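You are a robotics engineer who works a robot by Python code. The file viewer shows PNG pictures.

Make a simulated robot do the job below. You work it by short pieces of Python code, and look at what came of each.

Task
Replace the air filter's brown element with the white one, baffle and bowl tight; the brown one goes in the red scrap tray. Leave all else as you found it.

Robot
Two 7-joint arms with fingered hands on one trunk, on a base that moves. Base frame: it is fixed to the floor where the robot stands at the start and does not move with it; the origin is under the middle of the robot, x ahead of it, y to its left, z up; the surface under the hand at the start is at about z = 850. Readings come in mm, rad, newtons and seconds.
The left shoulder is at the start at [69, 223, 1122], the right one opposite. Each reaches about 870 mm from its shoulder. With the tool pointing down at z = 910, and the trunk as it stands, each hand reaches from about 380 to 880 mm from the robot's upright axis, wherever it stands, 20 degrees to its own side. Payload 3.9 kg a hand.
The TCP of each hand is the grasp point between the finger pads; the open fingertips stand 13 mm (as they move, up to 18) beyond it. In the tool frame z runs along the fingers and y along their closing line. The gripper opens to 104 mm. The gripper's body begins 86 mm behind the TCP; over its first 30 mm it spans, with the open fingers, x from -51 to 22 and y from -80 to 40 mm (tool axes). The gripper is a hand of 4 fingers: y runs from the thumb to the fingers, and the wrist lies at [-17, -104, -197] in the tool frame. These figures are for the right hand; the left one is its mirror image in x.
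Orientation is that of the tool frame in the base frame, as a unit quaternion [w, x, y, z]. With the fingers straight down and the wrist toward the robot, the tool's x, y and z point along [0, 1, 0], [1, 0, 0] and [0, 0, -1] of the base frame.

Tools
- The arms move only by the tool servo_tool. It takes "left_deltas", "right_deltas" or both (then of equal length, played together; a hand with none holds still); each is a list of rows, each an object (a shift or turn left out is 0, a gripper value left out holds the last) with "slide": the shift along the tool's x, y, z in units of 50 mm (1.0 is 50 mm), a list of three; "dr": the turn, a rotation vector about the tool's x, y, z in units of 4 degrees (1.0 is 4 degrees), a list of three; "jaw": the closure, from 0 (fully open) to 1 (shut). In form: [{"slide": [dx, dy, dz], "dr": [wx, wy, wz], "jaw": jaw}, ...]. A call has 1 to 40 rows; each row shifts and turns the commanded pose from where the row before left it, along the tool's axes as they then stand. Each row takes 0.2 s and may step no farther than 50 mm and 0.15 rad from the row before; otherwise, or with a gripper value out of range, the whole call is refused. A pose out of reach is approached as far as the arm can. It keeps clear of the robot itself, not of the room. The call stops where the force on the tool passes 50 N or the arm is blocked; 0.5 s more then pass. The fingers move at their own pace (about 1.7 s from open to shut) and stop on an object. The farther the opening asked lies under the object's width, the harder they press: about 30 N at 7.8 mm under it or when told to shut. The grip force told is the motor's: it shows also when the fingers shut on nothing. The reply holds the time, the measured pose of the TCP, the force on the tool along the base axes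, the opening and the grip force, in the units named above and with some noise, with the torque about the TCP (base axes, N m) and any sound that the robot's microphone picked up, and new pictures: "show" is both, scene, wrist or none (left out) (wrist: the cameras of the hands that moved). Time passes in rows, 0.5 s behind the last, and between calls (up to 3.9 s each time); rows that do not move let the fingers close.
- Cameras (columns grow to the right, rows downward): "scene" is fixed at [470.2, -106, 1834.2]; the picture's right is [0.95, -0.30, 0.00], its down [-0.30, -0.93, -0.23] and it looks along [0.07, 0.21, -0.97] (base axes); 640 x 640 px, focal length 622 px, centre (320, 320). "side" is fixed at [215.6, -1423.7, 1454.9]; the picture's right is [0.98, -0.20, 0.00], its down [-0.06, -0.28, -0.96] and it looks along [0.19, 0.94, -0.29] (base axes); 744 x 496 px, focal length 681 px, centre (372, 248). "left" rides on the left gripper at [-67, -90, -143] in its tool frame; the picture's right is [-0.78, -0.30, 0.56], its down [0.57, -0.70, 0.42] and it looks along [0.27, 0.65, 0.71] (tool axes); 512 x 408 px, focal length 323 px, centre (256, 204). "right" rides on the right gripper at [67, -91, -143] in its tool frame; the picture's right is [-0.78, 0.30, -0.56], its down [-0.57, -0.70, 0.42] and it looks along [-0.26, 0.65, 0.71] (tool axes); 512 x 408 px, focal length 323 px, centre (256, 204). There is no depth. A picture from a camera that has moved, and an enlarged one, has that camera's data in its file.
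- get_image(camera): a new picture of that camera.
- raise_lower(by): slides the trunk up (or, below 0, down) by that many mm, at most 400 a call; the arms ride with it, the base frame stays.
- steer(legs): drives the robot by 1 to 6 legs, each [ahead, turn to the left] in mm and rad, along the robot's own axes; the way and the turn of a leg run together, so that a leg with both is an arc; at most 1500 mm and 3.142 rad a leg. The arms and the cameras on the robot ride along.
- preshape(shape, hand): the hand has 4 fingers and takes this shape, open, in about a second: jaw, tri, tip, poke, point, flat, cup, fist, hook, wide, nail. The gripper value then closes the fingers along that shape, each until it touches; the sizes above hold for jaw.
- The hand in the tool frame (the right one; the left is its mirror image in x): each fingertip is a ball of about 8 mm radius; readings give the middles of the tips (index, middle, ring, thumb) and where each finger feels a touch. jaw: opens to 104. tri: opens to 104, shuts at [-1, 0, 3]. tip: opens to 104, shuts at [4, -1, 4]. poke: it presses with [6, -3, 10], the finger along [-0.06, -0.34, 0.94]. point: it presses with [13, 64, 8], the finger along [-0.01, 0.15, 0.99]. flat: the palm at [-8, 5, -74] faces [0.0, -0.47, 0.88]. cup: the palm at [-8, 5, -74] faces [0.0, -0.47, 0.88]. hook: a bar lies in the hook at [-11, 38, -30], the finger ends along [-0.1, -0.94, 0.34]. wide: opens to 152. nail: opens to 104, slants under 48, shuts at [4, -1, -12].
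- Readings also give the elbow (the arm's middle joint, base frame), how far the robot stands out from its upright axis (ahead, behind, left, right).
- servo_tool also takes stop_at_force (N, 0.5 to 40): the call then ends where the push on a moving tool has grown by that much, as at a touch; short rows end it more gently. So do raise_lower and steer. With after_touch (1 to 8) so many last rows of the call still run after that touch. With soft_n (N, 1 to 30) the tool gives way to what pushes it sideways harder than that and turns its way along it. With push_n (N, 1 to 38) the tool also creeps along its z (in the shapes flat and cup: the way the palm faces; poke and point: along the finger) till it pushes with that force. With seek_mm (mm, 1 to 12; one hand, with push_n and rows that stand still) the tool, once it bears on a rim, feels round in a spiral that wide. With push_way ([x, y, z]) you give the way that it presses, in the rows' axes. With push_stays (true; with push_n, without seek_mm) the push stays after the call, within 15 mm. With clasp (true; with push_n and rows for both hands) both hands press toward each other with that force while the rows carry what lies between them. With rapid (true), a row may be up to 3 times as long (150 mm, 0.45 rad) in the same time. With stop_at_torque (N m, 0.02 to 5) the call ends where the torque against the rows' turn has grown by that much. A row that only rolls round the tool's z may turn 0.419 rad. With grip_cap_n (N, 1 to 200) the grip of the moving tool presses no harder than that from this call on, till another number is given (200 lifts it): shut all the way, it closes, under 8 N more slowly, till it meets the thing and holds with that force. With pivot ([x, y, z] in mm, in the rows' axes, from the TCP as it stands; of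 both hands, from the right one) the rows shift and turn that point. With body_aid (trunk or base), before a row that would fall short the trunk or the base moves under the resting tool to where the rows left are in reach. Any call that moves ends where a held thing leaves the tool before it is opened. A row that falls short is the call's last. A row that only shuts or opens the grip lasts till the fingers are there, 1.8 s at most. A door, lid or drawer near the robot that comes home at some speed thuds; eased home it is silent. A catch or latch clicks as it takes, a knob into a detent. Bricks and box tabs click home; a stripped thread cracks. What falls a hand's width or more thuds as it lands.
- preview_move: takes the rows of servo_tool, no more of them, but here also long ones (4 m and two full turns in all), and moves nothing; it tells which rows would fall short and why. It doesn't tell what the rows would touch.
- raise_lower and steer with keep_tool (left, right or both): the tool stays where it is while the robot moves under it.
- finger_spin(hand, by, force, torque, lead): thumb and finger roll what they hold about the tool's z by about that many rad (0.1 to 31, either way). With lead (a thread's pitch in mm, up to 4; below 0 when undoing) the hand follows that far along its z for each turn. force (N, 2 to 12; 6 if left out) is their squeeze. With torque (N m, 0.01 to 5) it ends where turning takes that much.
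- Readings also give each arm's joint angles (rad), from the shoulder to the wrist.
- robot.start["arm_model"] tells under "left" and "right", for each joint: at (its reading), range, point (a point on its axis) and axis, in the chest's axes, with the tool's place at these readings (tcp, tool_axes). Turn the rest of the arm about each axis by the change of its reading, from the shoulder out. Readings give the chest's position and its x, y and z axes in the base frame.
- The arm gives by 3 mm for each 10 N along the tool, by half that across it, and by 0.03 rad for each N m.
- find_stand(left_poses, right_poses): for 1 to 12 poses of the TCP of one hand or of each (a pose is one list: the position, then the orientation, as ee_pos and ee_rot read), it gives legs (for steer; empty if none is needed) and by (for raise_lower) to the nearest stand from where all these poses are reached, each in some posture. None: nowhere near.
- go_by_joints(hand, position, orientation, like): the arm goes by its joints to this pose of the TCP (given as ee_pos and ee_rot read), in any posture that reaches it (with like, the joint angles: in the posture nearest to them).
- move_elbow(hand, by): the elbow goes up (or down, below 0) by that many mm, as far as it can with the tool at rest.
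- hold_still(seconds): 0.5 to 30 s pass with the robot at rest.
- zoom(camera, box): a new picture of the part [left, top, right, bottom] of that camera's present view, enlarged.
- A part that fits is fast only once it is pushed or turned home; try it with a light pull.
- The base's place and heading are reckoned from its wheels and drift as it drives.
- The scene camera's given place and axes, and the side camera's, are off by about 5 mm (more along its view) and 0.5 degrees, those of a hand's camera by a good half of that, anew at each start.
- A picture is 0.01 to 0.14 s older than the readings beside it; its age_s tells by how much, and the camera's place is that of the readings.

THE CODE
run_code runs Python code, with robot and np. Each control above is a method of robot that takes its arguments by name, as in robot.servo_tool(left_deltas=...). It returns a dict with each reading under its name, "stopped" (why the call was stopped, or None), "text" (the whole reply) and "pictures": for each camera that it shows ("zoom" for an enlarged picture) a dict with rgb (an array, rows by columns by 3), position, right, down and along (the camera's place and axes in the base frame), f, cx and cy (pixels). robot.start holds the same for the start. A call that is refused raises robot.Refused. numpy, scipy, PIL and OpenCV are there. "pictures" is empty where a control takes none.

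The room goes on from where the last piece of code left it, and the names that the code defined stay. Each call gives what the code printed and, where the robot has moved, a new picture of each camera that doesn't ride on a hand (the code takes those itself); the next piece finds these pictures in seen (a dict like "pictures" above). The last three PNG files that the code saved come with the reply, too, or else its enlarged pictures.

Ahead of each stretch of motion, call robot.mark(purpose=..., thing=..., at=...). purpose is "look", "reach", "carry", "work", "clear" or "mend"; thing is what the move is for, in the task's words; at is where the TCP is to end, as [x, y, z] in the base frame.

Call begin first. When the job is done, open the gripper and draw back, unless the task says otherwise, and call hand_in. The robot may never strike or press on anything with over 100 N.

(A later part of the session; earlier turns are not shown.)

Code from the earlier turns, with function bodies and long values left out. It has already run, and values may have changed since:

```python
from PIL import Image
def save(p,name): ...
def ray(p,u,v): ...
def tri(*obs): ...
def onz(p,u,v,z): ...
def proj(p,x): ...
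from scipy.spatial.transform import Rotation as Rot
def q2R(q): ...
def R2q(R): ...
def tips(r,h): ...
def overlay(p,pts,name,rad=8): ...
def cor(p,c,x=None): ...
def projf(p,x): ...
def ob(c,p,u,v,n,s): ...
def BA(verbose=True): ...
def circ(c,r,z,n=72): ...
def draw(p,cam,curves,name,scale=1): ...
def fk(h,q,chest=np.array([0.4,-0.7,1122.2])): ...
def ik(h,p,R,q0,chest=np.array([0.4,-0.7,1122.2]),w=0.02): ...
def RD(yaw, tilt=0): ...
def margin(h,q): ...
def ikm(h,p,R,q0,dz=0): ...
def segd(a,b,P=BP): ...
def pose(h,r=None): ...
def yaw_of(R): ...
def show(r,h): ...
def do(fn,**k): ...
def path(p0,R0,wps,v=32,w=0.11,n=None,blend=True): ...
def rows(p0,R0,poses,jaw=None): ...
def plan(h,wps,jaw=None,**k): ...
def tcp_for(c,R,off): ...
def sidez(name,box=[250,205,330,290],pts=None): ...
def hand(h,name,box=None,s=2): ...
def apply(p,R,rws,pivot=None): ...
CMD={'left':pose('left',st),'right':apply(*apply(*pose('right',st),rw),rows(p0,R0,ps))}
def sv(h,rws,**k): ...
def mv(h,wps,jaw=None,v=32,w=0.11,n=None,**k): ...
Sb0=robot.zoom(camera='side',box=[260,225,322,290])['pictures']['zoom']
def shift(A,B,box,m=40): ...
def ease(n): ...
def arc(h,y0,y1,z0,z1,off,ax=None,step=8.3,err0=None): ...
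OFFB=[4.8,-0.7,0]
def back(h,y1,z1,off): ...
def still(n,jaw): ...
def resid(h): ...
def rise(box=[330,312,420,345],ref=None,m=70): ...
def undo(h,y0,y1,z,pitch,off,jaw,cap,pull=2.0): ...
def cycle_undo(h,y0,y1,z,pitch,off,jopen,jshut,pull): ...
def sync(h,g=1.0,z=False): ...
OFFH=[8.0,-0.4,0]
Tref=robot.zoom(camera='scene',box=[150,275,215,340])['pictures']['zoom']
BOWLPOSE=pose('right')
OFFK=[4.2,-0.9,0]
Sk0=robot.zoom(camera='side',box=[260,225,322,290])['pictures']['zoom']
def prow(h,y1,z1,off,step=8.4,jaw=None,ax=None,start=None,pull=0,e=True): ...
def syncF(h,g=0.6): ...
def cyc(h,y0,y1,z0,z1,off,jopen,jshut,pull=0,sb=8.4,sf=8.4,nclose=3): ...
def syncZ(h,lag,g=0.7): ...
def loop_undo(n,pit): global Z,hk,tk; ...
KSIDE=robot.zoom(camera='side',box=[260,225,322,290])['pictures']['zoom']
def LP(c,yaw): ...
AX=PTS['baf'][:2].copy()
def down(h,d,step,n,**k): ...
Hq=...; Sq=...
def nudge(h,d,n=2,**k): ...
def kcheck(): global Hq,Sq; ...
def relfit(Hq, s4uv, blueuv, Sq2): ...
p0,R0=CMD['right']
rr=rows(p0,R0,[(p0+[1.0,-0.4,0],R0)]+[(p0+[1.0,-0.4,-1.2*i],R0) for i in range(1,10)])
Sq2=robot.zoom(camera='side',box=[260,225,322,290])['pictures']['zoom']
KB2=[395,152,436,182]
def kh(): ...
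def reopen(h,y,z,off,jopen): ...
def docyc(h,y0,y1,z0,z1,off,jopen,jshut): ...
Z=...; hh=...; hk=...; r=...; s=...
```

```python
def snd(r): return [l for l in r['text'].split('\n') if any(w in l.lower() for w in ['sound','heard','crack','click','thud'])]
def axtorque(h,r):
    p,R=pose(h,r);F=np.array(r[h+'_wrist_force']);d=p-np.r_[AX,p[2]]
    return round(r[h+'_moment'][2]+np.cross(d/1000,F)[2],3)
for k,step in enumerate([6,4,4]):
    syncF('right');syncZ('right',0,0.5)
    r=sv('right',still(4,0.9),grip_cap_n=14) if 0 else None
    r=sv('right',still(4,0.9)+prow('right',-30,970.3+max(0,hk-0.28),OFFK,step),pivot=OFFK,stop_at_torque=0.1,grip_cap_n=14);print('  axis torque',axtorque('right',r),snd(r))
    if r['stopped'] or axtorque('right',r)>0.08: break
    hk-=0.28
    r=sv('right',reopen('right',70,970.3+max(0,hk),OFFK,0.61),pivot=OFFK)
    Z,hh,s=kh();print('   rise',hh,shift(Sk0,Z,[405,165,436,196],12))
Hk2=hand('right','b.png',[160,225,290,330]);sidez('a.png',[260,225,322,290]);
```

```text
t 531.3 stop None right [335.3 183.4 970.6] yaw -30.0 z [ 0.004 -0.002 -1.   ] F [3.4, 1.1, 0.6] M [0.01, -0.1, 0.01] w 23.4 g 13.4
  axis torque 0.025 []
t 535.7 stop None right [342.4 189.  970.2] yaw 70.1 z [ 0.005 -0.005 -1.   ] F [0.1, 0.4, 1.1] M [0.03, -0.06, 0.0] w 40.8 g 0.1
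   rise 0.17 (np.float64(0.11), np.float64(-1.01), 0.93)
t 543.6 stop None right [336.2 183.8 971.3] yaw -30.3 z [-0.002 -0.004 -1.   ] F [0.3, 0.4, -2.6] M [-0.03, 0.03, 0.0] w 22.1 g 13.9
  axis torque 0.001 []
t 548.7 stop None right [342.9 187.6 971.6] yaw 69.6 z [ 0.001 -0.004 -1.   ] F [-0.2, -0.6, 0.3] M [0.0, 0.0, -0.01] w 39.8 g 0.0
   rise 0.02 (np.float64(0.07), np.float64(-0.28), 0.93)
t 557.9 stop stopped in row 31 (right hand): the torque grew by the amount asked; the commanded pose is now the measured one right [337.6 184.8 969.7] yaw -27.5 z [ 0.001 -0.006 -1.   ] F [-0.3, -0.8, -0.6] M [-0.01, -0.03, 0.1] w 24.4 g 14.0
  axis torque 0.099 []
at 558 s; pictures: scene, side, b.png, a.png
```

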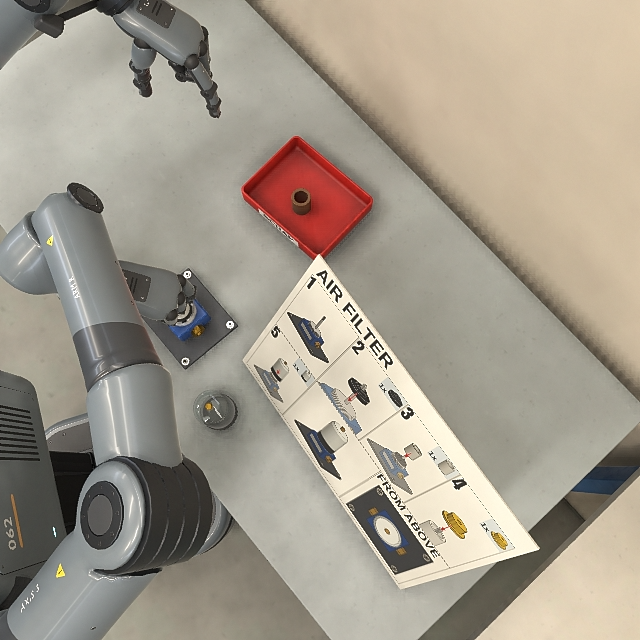

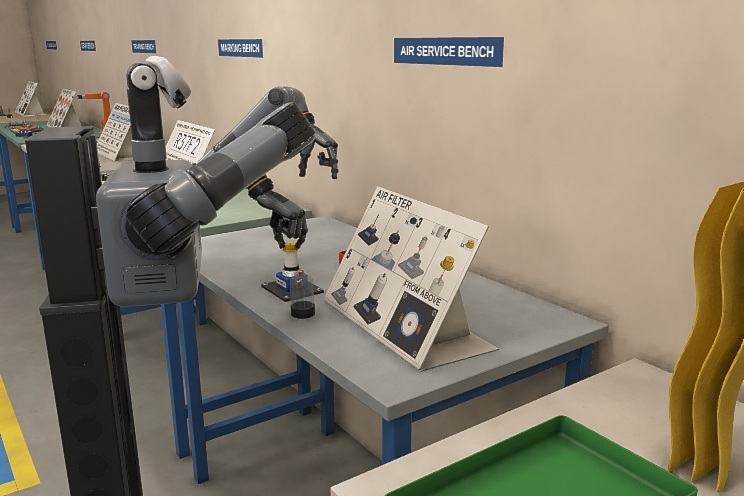

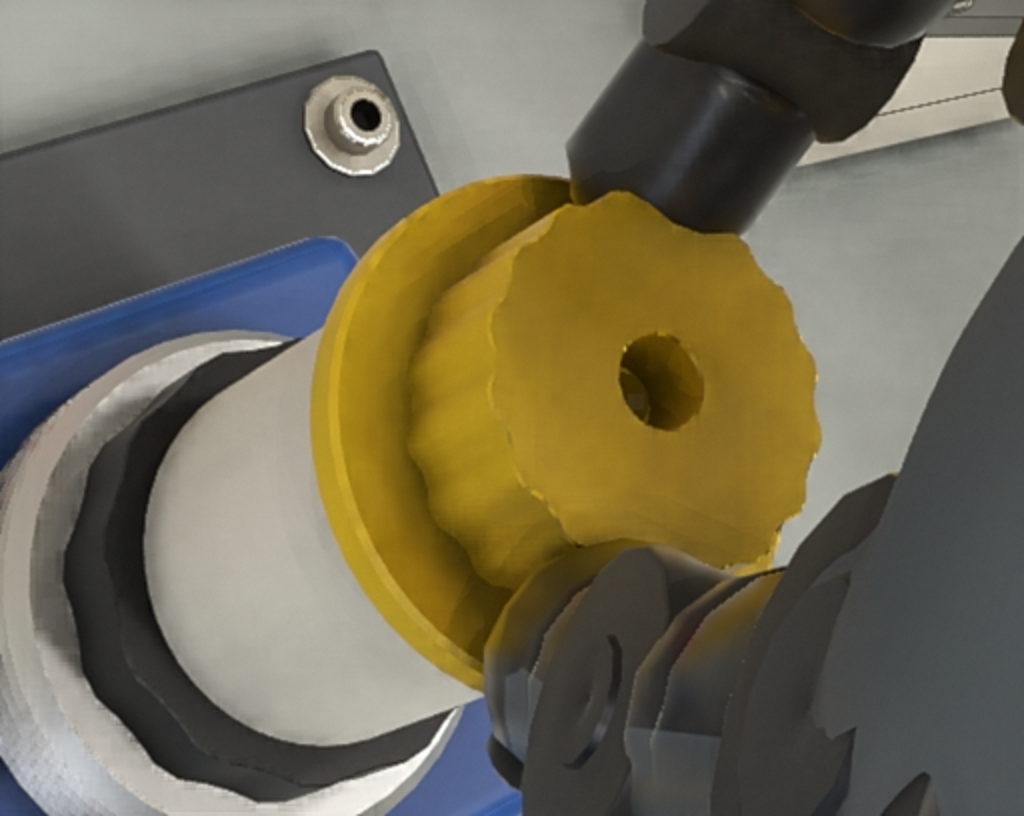

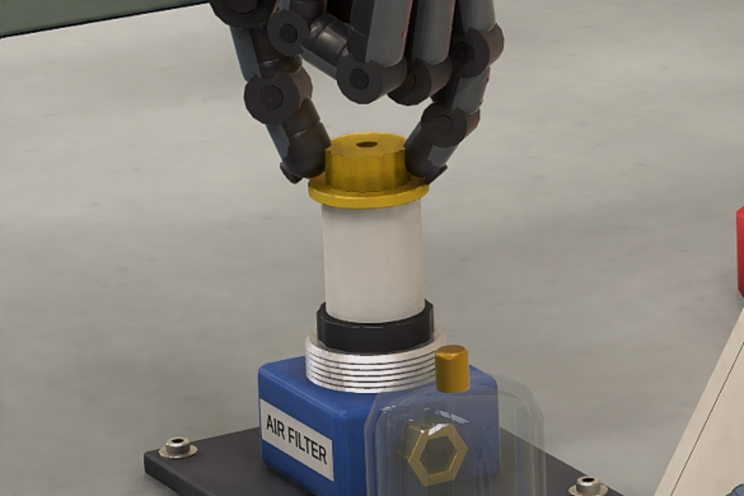

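```python
for i in range(5):
    r=sv('right',[{'dr':[0,0,0.35]}]*2,pivot=OFFK,grip_cap_n=20);m=axtorque('right',r);print('  axis torque',m,snd(r),r['right_fingertips'][3])
    if r['stopped'] or m>0.155 or snd(r): break
Hk3=robot.zoom(camera='right',box=[160,225,290,330])['pictures']['zoom']
Image.fromarray(np.hstack([Hk2['rgb'],Hk3['rgb']]).astype(np.uint8)).save('b.png')
Z=robot.zoom(camera='side',box=[260,225,322,290])['pictures']['zoom'];print(shift(Sk0,Z,[340,128,396,160],12))
Tb=robot.zoom(camera='scene',box=[185,380,245,440])['pictures']['zoom']
BW=(BOWLPOSE[0]+BOWLPOSE[1]@np.array(OFFH))[:2];print(BW)
draw(Tb,'scene',[circ(BW,28,851),circ(BW,28,871.5),circ(BW,4.5,954.7)],'a.png')
Sb=robot.zoom(camera='side',box=[275,265,335,325])['pictures']['zoom'];draw(Sb,'side',[circ(BW,28,851),circ(BW,28,871.5),circ(BW,4.5,954.7)],'c.png')
```

```text
t 558.5 stop None right [337.9 184.6 970. ] yaw -30.0 z [ 0.002 -0.008 -1.   ] F [-0.4, -0.9, 0.7] M [-0.02, -0.02, 0.11] w 21.9 g 20.1
  axis torque 0.109 [] [-0.6, -20.1, 3.0]
t 559.1 stop None right [337.7 184.6 970. ] yaw -32.6 z [ 0.    -0.009 -1.   ] F [-0.1, -0.8, -0.2] M [-0.03, 0.0, 0.13] w 21.6 g 20.3
  axis torque 0.13 [] [-0.6, -20.1, 3.0]
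t 559.9 stop None right [337.5 184.7 970.2] yaw -35.6 z [ 0.001 -0.011 -1.   ] F [-0.2, 0.0, -0.5] M [0.02, 0.01, 0.14] w 21.6 g 20.2
  axis torque 0.139 [] [-0.6, -20.1, 3.0]
t 561.3 stop None right [336.3 183.9 971.8] yaw -38.4 z [ 0.003 -0.007 -1.   ] F [-0.3, 0.2, -0.7] M [-0.04, -0.01, 0.16] w 21.5 g 20.7
  axis torque 0.158 [] [-0.6, -20.1, 3.0]
(np.float64(-0.08), np.float64(0.01), 0.92)
[351.64722042  27.89509113]
at 561 s; pictures: scene, side, b.png, a.png, c.png
```

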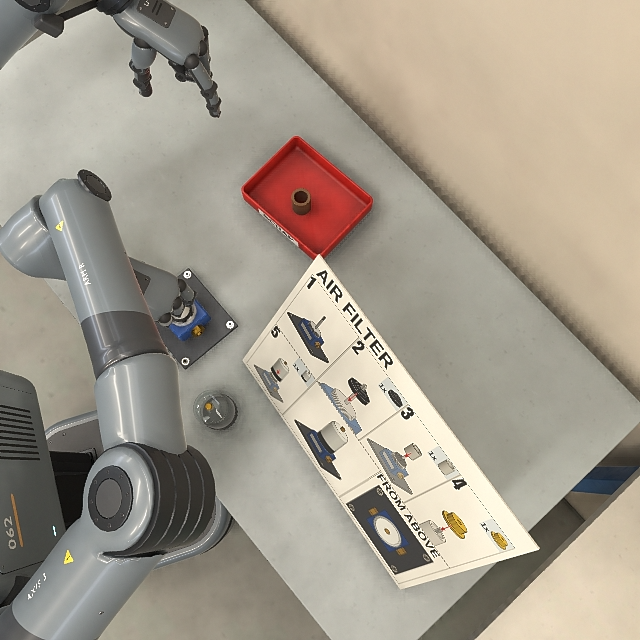

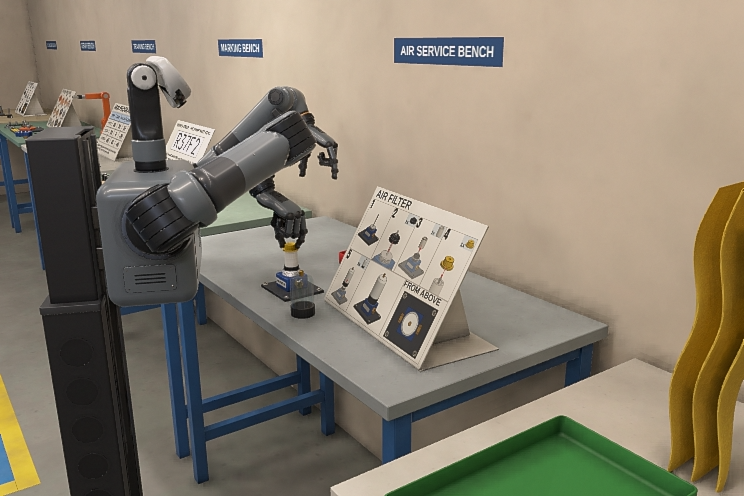

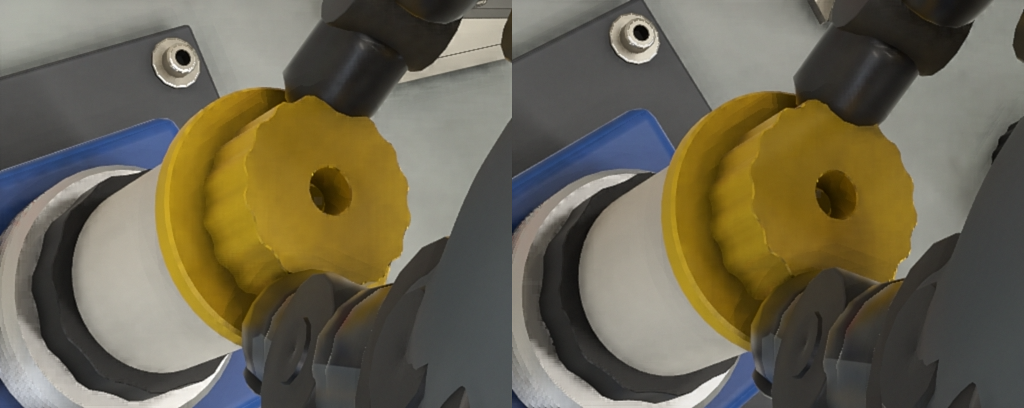

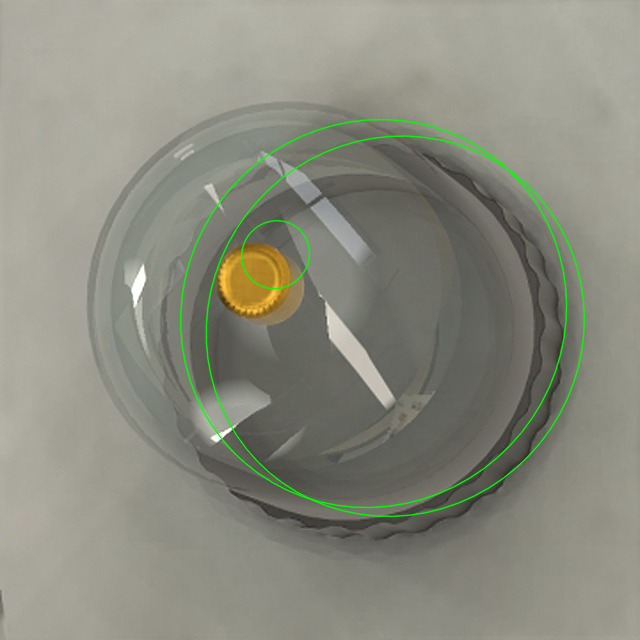

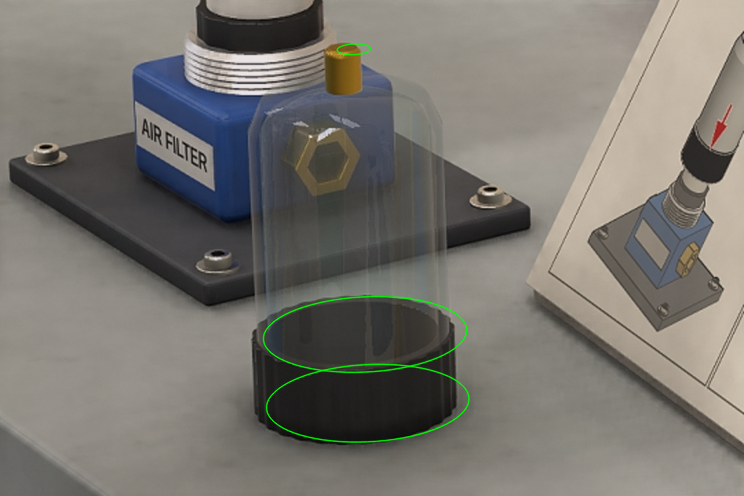

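```python
D,e=tri((cor(Tb,'scene'),253,280),(cor(Sb,'side'),343,49));print(D,e);BW=D[:2].copy()
p0,R0=CMD['right']
robot.mark(purpose='clear',thing='baffle',at=(p0+[0,0,30]).tolist())
r=sv('right',still(3,0.5)+rows(p0,R0,path(p0,R0,[(p0+[0,0,28],R0)],v=16,n=3),jaw=0.4),grip_cap_n=14)
R4=RD(38);pg=tcp_for(np.r_[BW,926.5],R4,OFFB)
robot.mark(purpose='reach',thing='bowl',at=pg.tolist())
sync('right',0.6,z=True)
r=mv('right',[([342,130,1012],RD(-10)),([350,50,1000],RD(25)),(tcp_for(np.r_[BW,975],R4,OFFB),R4)],jaw=0.28,v=28,w=0.125);print(resid('right'))
Hq=robot.zoom(camera='right',box=[100,215,300,375])['pictures']['zoom'];draw(Hq,'right',[circ(BW,28,871.5),circ(BW,4.5,954.7)],'b.png',2)
Tfin=robot.zoom(camera='scene',box=[150,275,215,340])['pictures']['zoom']
Image.fromarray(np.hstack([Tref['rgb'],Tfin['rgb']]).astype(np.uint8)).save('a.png')
```

```text
[348.3  25.3 955.8] [0.2, 0.2]
t 564.7 stop None right [337.4 184.2 999.2] yaw -38.6 z [ 0.002 -0.004 -1.   ] F [1.4, 0.1, 0.5] M [0.0, 0.01, -0.01] w 59.8 g 0.1
t 567.9 stop None right [350.3  22.6 976. ] yaw 37.8 z [ 0.004  0.005 -1.   ] F [-0.2, 0.5, -0.7] M [-0.01, 0.0, 0.01] w 72.2 g 0.2
(array([-1.5,  0.7,  1. ]), array([ 0.26, -0.25, -0.21]))
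at 568 s; pictures: scene, side, b.png, a.png
```

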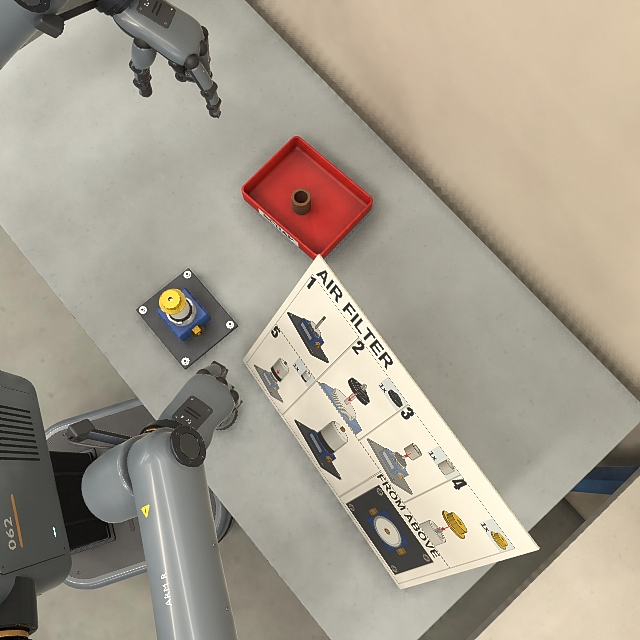

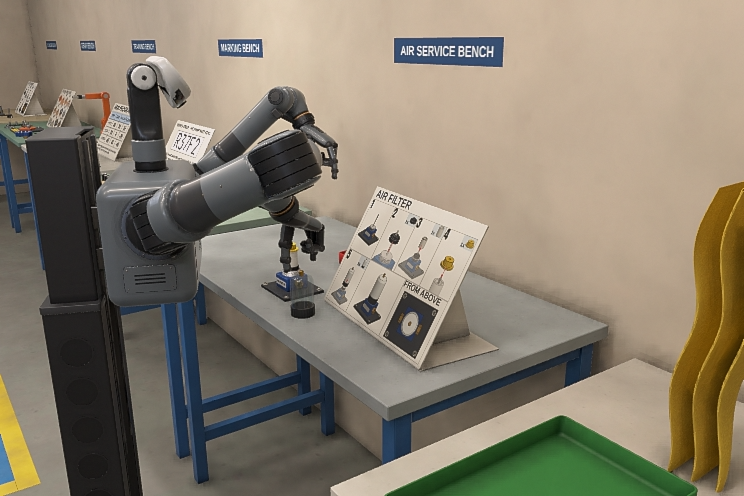

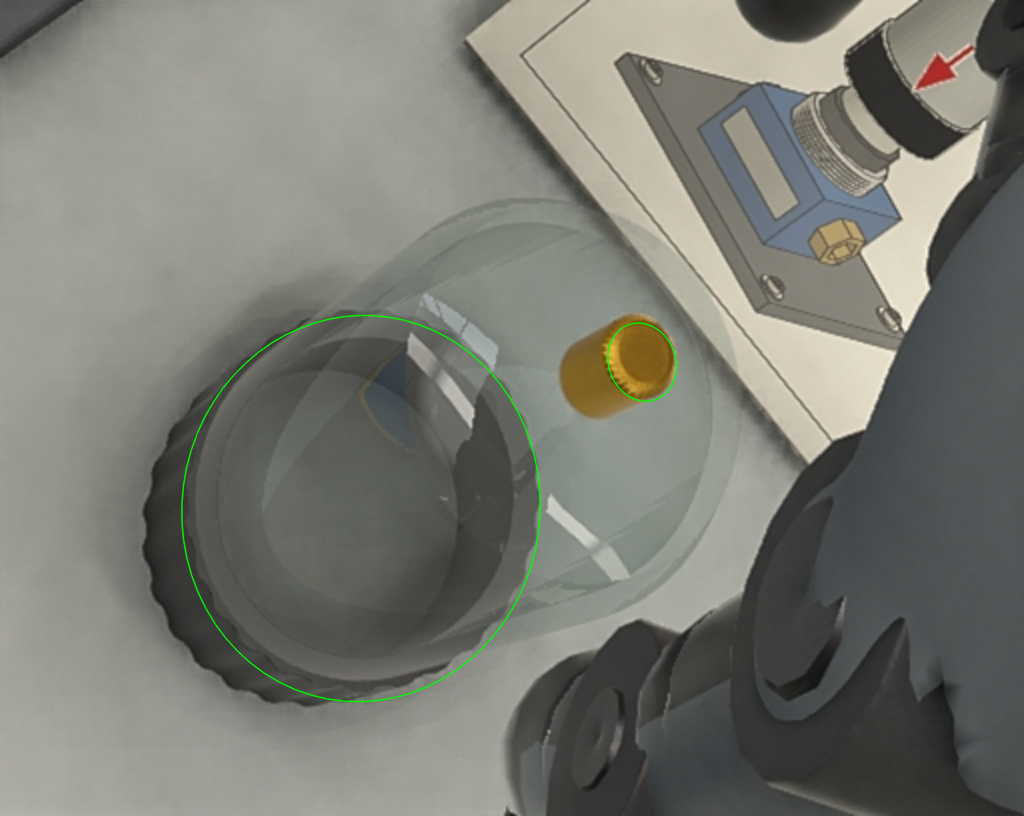

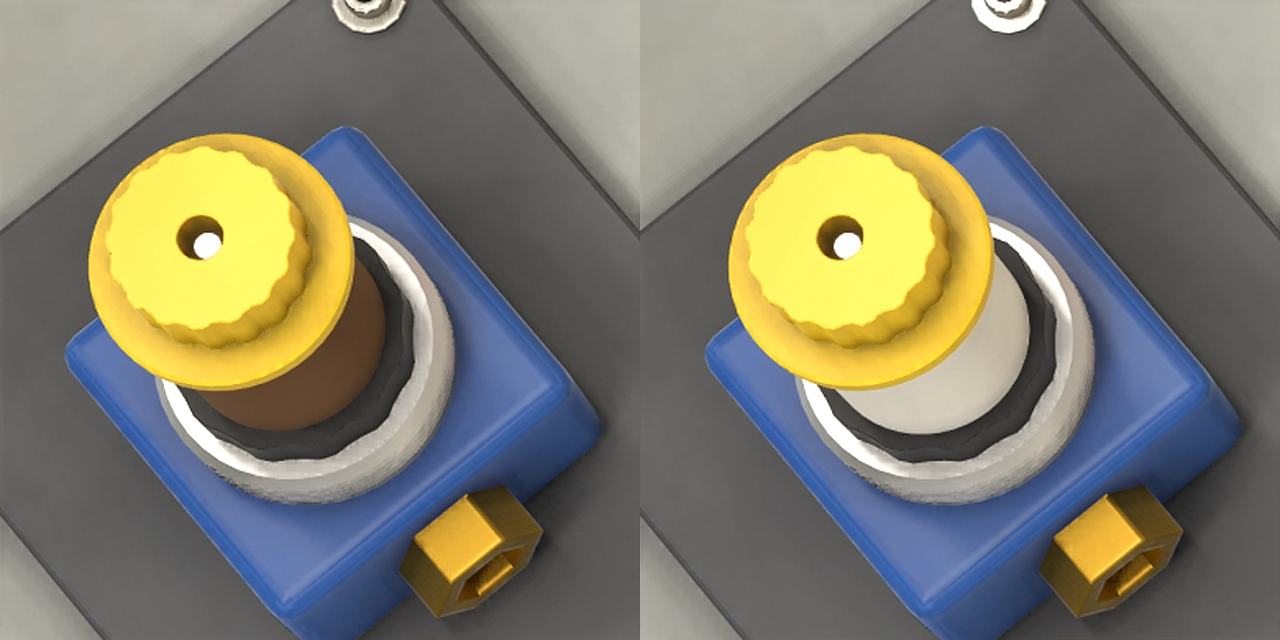

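```python
sync('right',0.6,z=True)
r=mv('right',[(pg,R4)],v=16,jaw=0.33);print(resid('right'))
if not r['stopped'] and np.abs(resid('right')[0]).max()<3.5:
    sync('right',0.6)
    r=sv('right',rows(*CMD['right'],[(pg,R4)],jaw=0.4)+still(5,0.7),grip_cap_n=12);print(r['right_fingertips'],r.get('right_touch'))
    GZ=pose('right')[0][2]
    if 40<r['right_gripper_width']<52 and r['right_grasp_force']>8:
        R6=RD(62);robot.mark(purpose='carry',thing='bowl',at=tcp_for(np.r_[AX,979],R6,OFFB).tolist())
        p0,R0=CMD['right']
        r=mv('right',[(p0+[0,0,40],R0),([349,70,1040],RD(46)),([345,130,1070],RD(55)),(tcp_for([AX[0],AX[1]-8,1067],R6,OFFB),R6),(tcp_for(np.r_[AX,1057],R6,OFFB),R6)],v=26);print(resid('right'))
        def bcheck():
            global Sq,Hq
            dz=pose('right')[0][2]-GZ-44.7
            Sq=robot.zoom(camera='side',box=[255,195+int(max(0,75-dz)*0.4),325,265+int(max(0,75-dz)*0.4)])['pictures']['zoom'];Hq=robot.zoom(camera='right',box=[100,215,300,375])['pictures']['zoom']
            cs=[circ(AX,28,916.5+dz),circ(AX,28,895.5+dz),circ(AX,4.5,1000+dz),circ(AX,14,971.7)]
            draw(Sq,'side',cs,'a.png',1.5);draw(Hq,'right',cs,'b.png',2);print('rise',dz)
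        bcheck()
```

```text
t 569.4 stop None right [351.4  21.6 925.6] yaw 37.8 z [ 0.004  0.005 -1.   ] F [-0.1, 0.1, 0.1] M [0.01, -0.01, 0.0] w 68.4 g 0.1
(array([-0.4, -0.3, -0.9]), array([ 0.26, -0.25, -0.21]))
t 571.8 stop None right [351.4  21.6 925.4] yaw 37.9 z [ 0.004  0.003 -1.   ] F [0.1, 0.6, -1.2] M [0.01, 0.03, -0.01] w 45.6 g 12.3
[[8.9, 27.7, 3.9], [-11.2, -3.6, -56.1], [-30.4, -5.2, -64.0], [-0.9, -34.0, 2.8]] [[8.9, 22.5, 3.2], None, None, [-0.6, -28.4, 2.7]]
t 574.6 stop None right [ 344.7  187.4 1058.6] yaw 62.0 z [ 0.001 -0.004 -1.   ] F [0.7, -0.3, -0.2] M [0.03, 0.01, 0.0] w 46.0 g 11.8
(array([1.8, 0.2, 1.6]), array([-0.25, -0.06, -0.02]))
rise 88.49999999999993
at 575 s; pictures: scene, side, a.png, b.png
```

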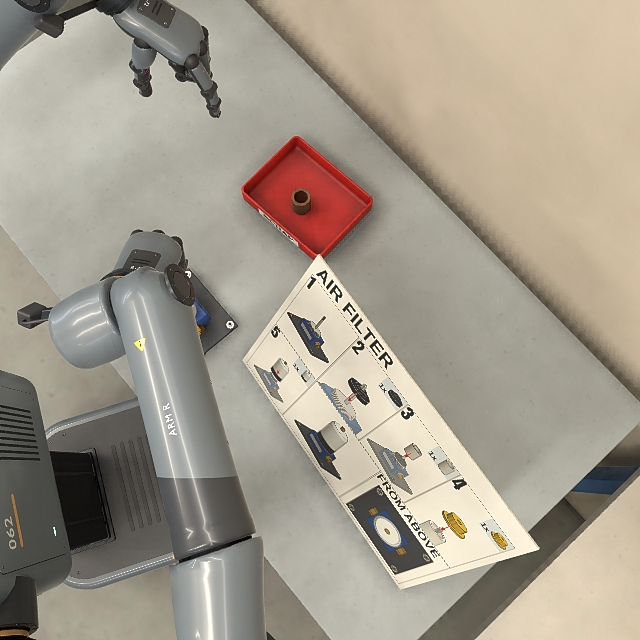

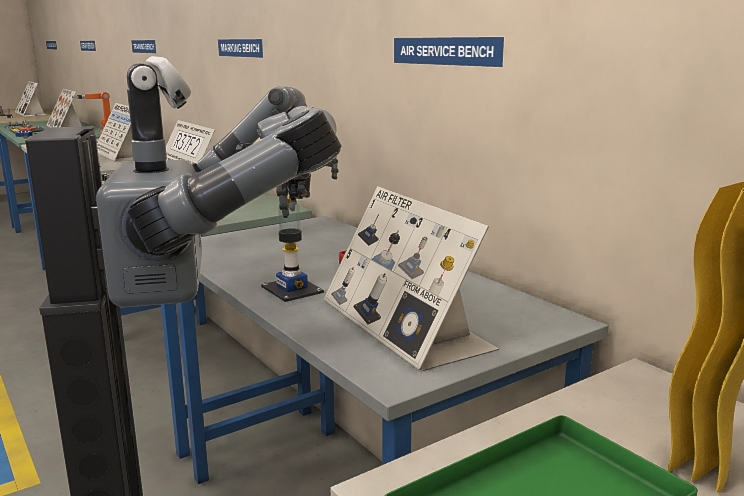

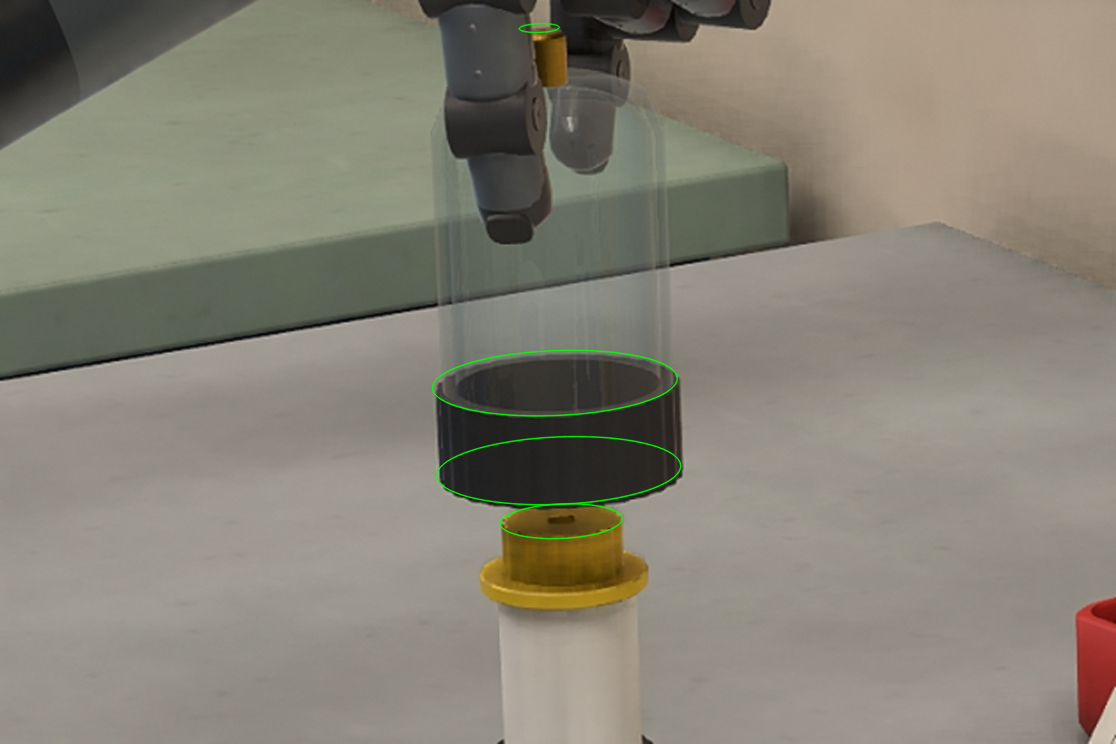

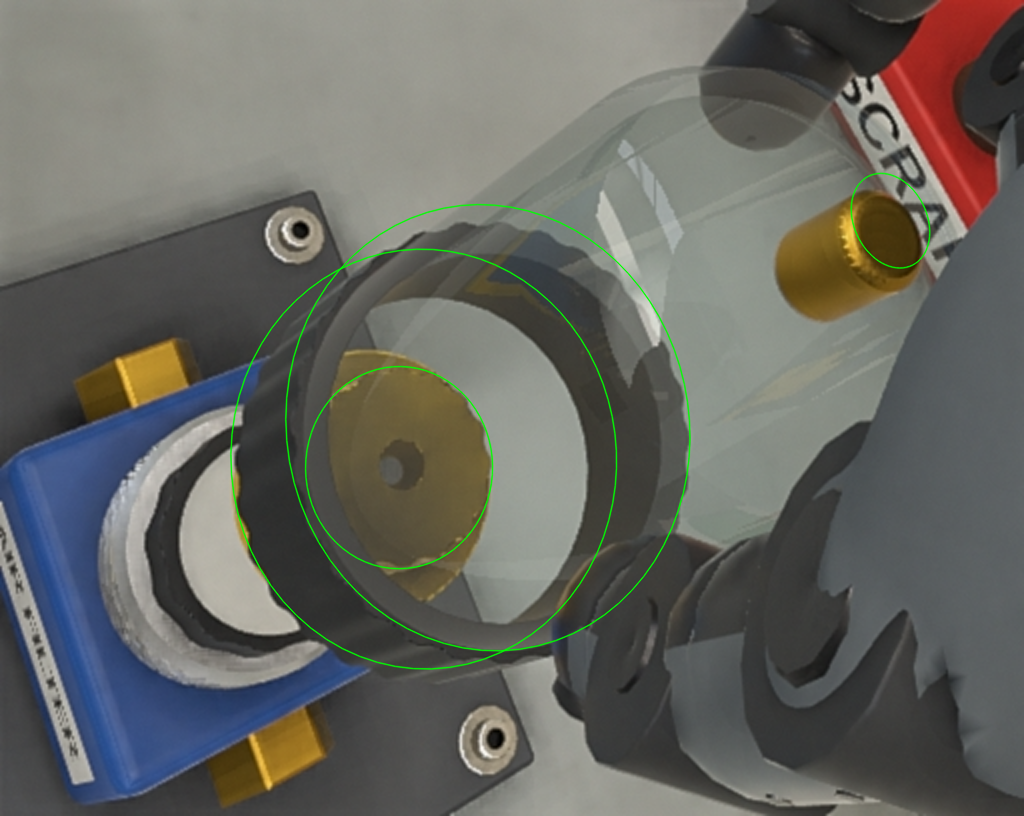

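```python
dz=88.5;qs=cor(Sq,'side');qh=cor(Hq,'right')
c0=np.r_[AX,916.5+dz]
C,e1=tri((qs,*(projf(qs,c0)+np.array([2,2])/1.5)),(qh,*(projf(qh,c0)+np.array([3,17])/2)))
Dt,e2=tri((qs,550/1.5,37/1.5),(qh,886/2,231/2));print(C,e1,Dt,e2)
a=(Dt-C)/np.linalg.norm(Dt-C);print('tilt',np.degrees(a[:2]))
Bc=C-21*a
pm,Rm=pose('right');Rc=Rot.from_rotvec(0.8*np.cross(a,[0,0,1])).as_matrix()
def bowl_at(z):   # hand pose that puts the collar's lower rim on the axis at height z
    return np.r_[AX,z]+Rc@(pm-Bc),Rc@CMD['right'][1]
sync('right',0.7,z=True);T1_=bowl_at(972);T2_=bowl_at(912);print(Bc,T1_[0])
r=mv('right',[T1_,T2_],v=10);print(resid('right'))
bcheck()
```

```text
[ 338.6  186.7 1005.1] [0.0, 0.0] [ 340.4  188.8 1085.8] [0.5, 0.5]
tilt [1.27722284 1.49009332]
[338.13187338 186.15385227 984.11232314] [ 343.55087602  188.51303311 1046.60275304]
t 576.9 stop None right [343.5 188.7 985.2] yaw 62.1 z [ 0.016  0.015 -1.   ] F [0.2, -0.1, 0.0] M [-0.02, -0.03, -0.01] w 46.0 g 12.5
(array([-0.1,  0.2, -1.4]), array([-0.36,  0.1 ,  0.09]))
rise 15.100000000000065
at 577 s; pictures: scene, side, a.png, b.png
```

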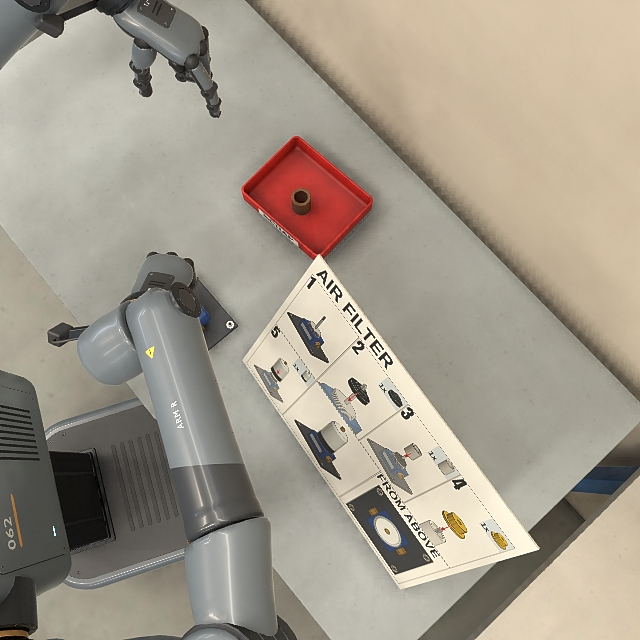

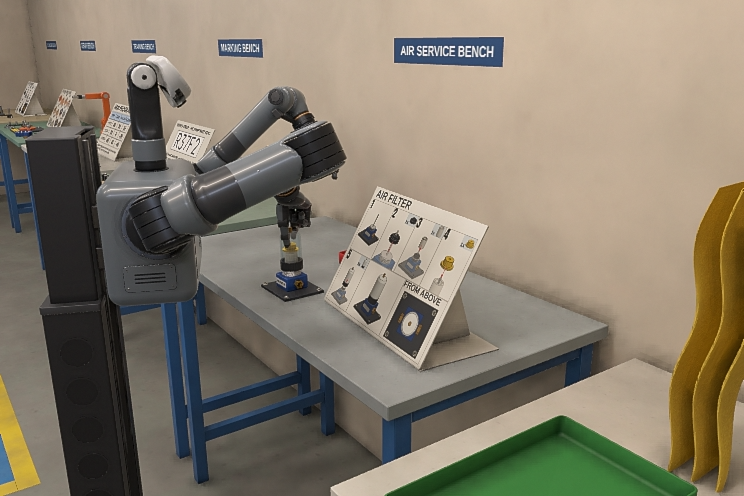

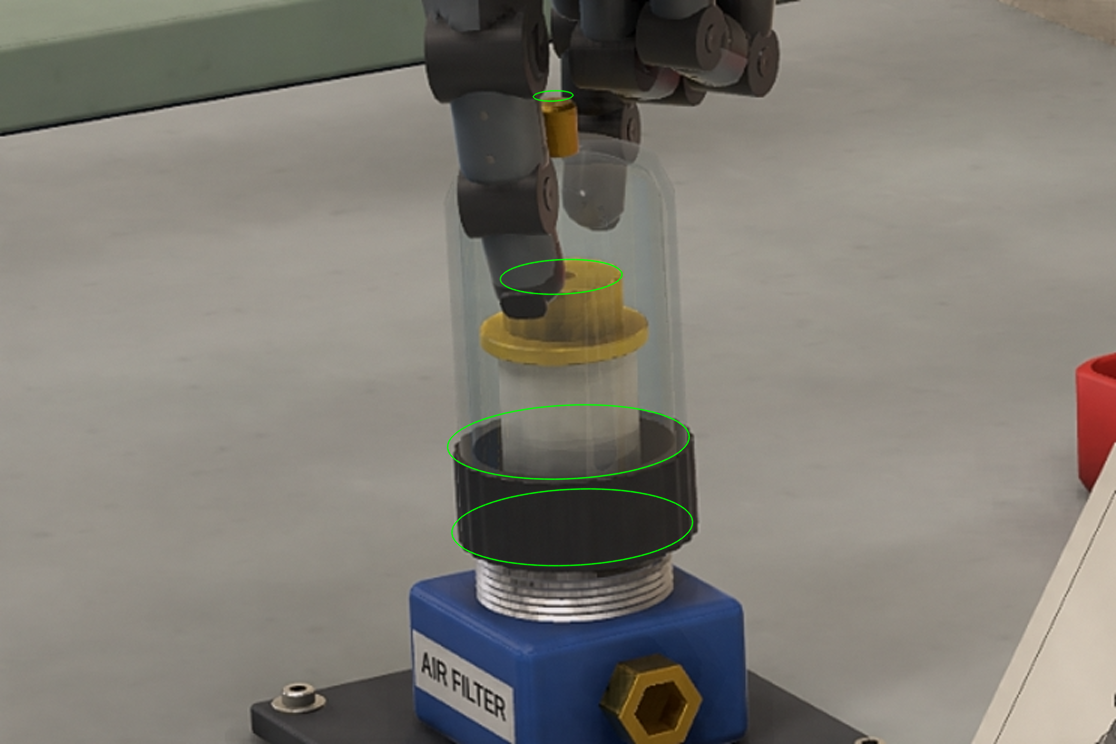

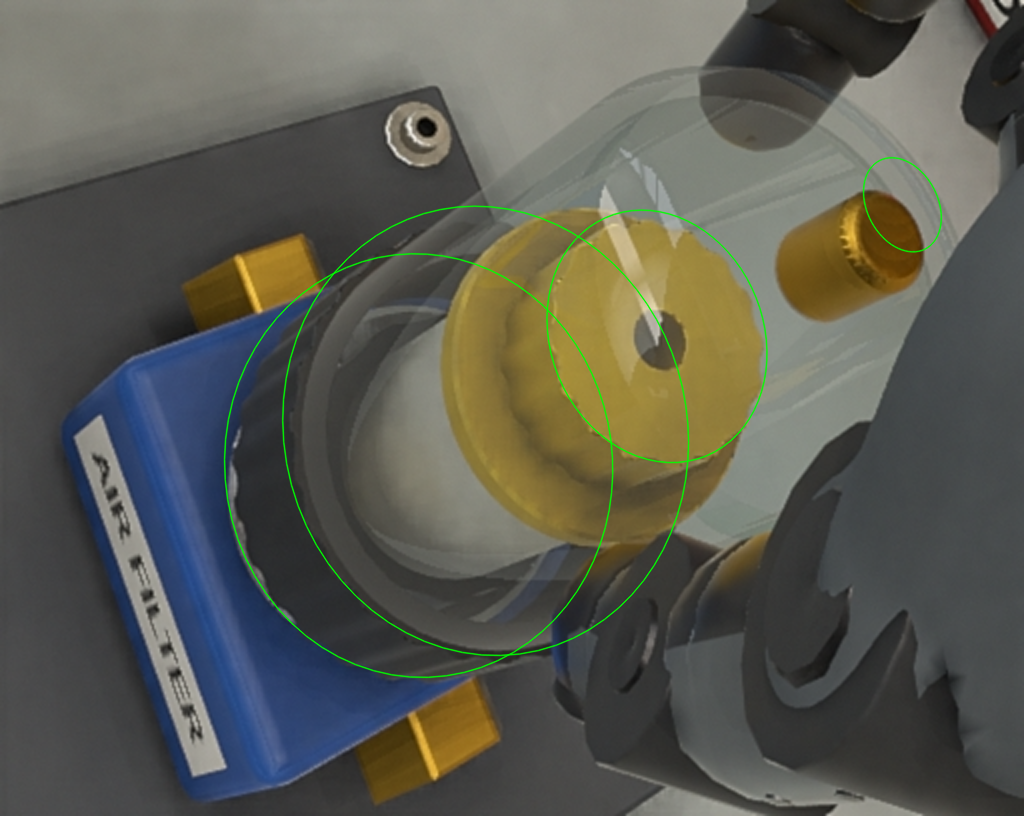

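```python
p0,R0=CMD['right']
rr=rows(p0,R0,[(p0+[-1.3,0.9,-0.5],R0)]+[(p0+[-1.3,0.9,-0.5-1.3*i],R0) for i in range(1,11)])
r=sv('right',rr,stop_at_force=5)
bcheck();Z,hh,s=rise([290,350,460,385],Sb0,50);print(hh,s,shift(Sb0,Z,[420,285,470,330],50))
Image.fromarray(np.hstack([Sb0['rgb'],Z['rgb']]).astype(np.uint8)).save('c.png')
```

```text
t 579.3 stop stopped in row 9 (right hand): the force on the tool changed by as much as was asked; the commanded pose now lies on the row's line, as far along as the tool got right [342.6 188.4 979.9] yaw 61.9 z [ 0.017  0.018 -1.   ] F [1.8, -1.1, 2.1] M [-0.1, 0.04, 0.02] w 45.5 g 12.1
rise 9.799999999999997
8.54 (np.float64(-2.16), np.float64(-25.5), 0.62) (np.float64(-0.71), np.float64(-23.16), 0.96)
at 579 s; pictures: scene, side, a.png, b.png, c.png
```

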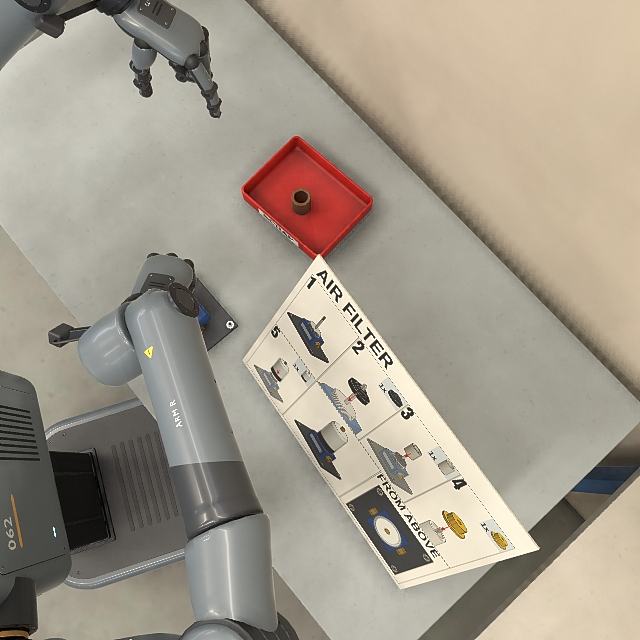

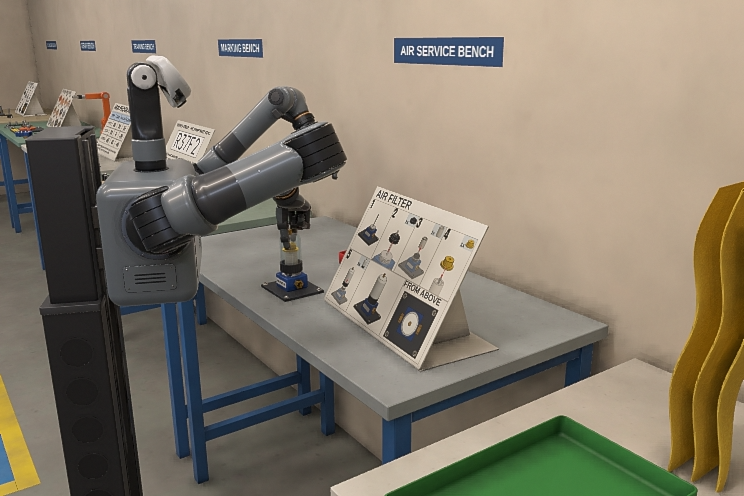

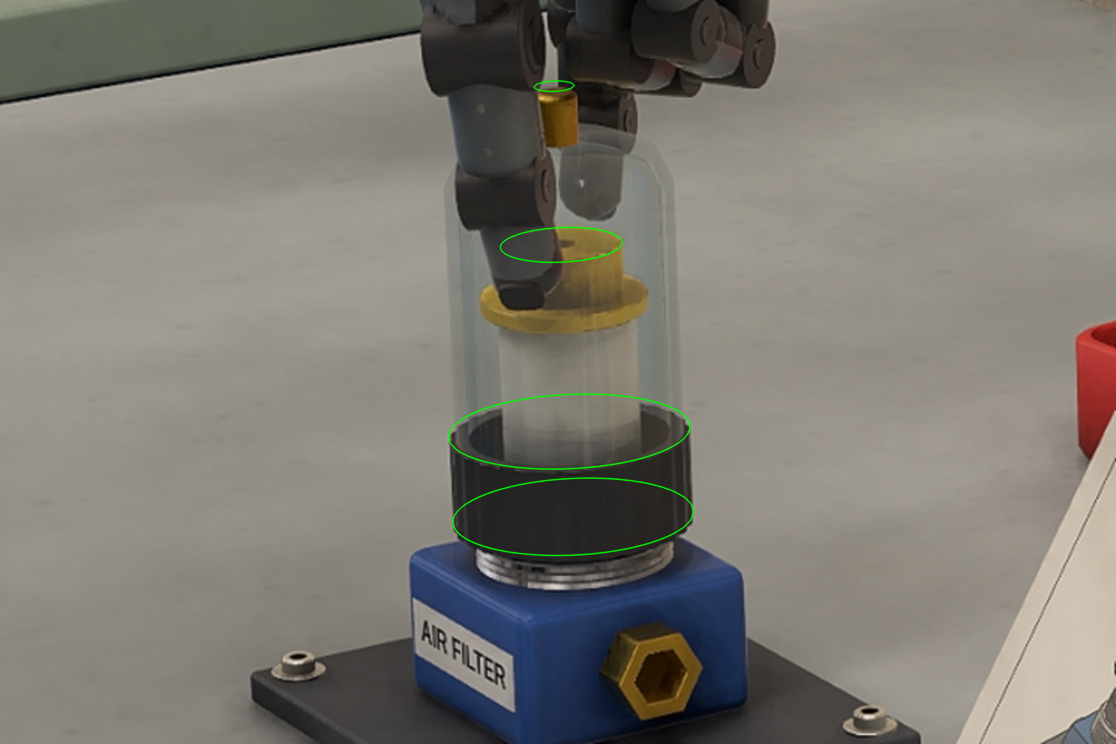

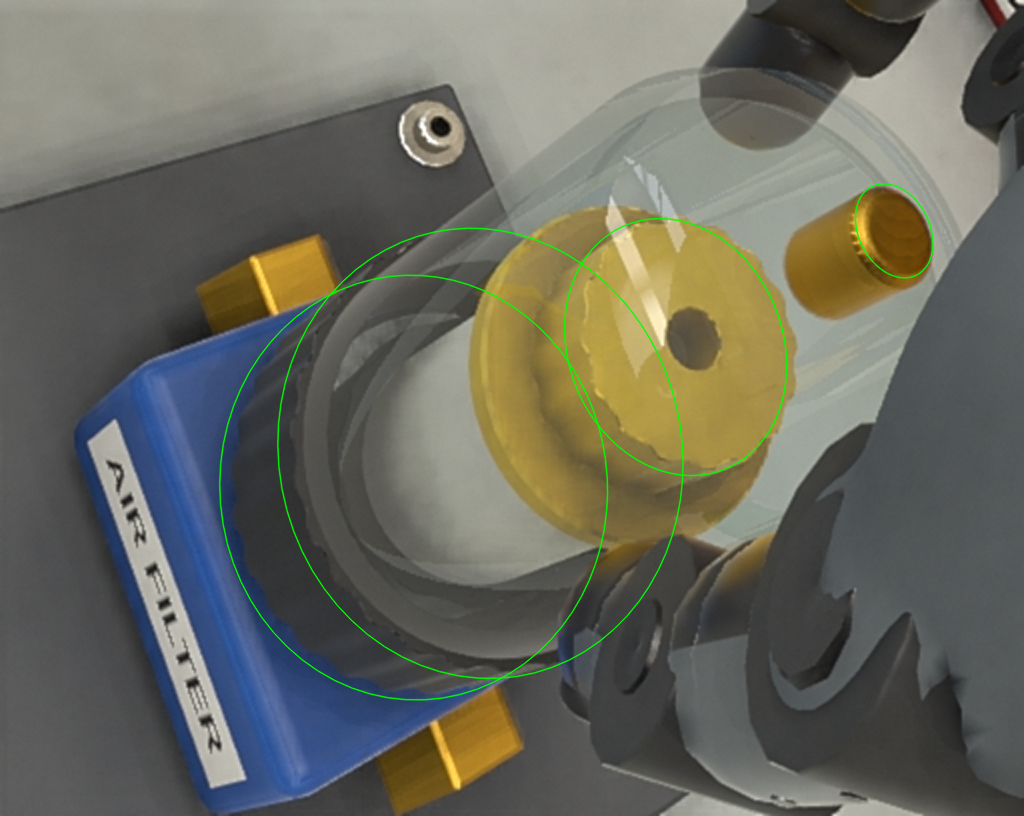

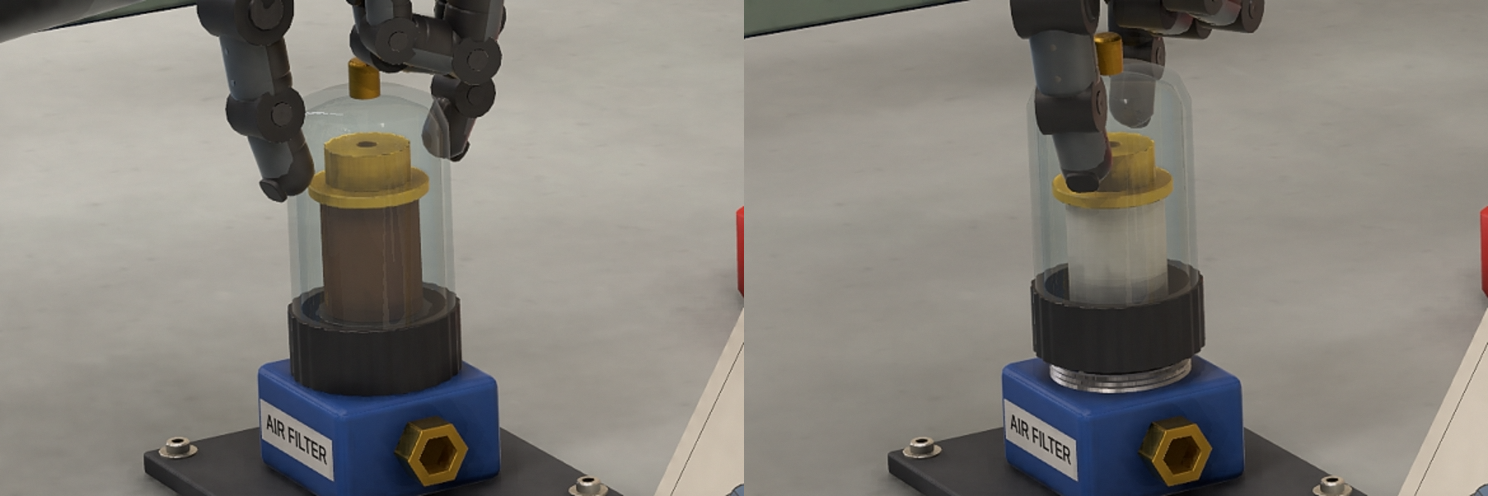

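```python
robot.mark(purpose='work',thing='bowl',at=[340,185,971])
p0,R0=CMD['right'];off=R0.T@(np.r_[AX,p0[2]]-p0);print(off)
U=np.diff(np.r_[0,ease(14)])
rr=[{'dr':(R0.T@np.array([0,0,-90*u/4])).tolist(),'slide':(R0.T@np.array([0,0,-1.0*u/50])).tolist()} for u in U]
r=sv('right',rr,pivot=off.tolist(),stop_at_torque=0.3);print(resid('right'),axtorque('right',r),snd(r))
BB=[420,285,470,330]
def bh():
    Z=robot.zoom(camera='side',box=[260,225,322,290])['pictures']['zoom'];s=shift(Sb0,Z,BB,35);s2=shift(Sb0,Z,[280,290,320,335],35)
    return Z,round(-(s[1]+s2[1])/2/2.986,2),(s,s2)
print(bh()[1:])
if not r['stopped']:
    syncF('right');syncZ('right',0,0.6)
    r=sv('right',reopen('right',65,970.5+7.4,OFFB,0.36),pivot=OFFB);print(resid('right'))
Z,hb,s=bh();print(hb,s);Image.fromarray(np.hstack([Sb0['rgb'],Z['rgb']]).astype(np.uint8)).save('c.png');hand('right','b.png',[100,215,300,375]);
```

```text
[ 3.97820139 -1.65207348 -0.06512504]
t 582.5 stop None right [338.1 183.6 976.8] yaw -27.9 z [ 0.02  -0.014 -1.   ] F [0.8, -2.8, 3.7] M [0.03, 0.06, -0.02] w 46.2 g 12.0
(array([ 0.2, -0.9, -2.1]), array([ 0.18, -0.08,  0.23])) -0.015 []
(np.float64(7.31), ((np.float64(-0.75), np.float64(-21.71), 0.96), (np.float64(-1.03), np.float64(-21.94), 0.99)))
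t 587.8 stop None right [343.2 190.6 977.2] yaw 65.2 z [ 0.001  0.006 -1.   ] F [-1.1, 0.0, -0.5] M [0.0, 0.01, 0.01] w 66.0 g 0.0
(array([ 0.2,  3.2, -0.7]), array([ 0.34, -0.07,  0.18]))
7.33 ((np.float64(-0.73), np.float64(-21.84), 0.97), (np.float64(-1.04), np.float64(-21.95), 0.99))
at 588 s; pictures: scene, side, c.png, b.png
```

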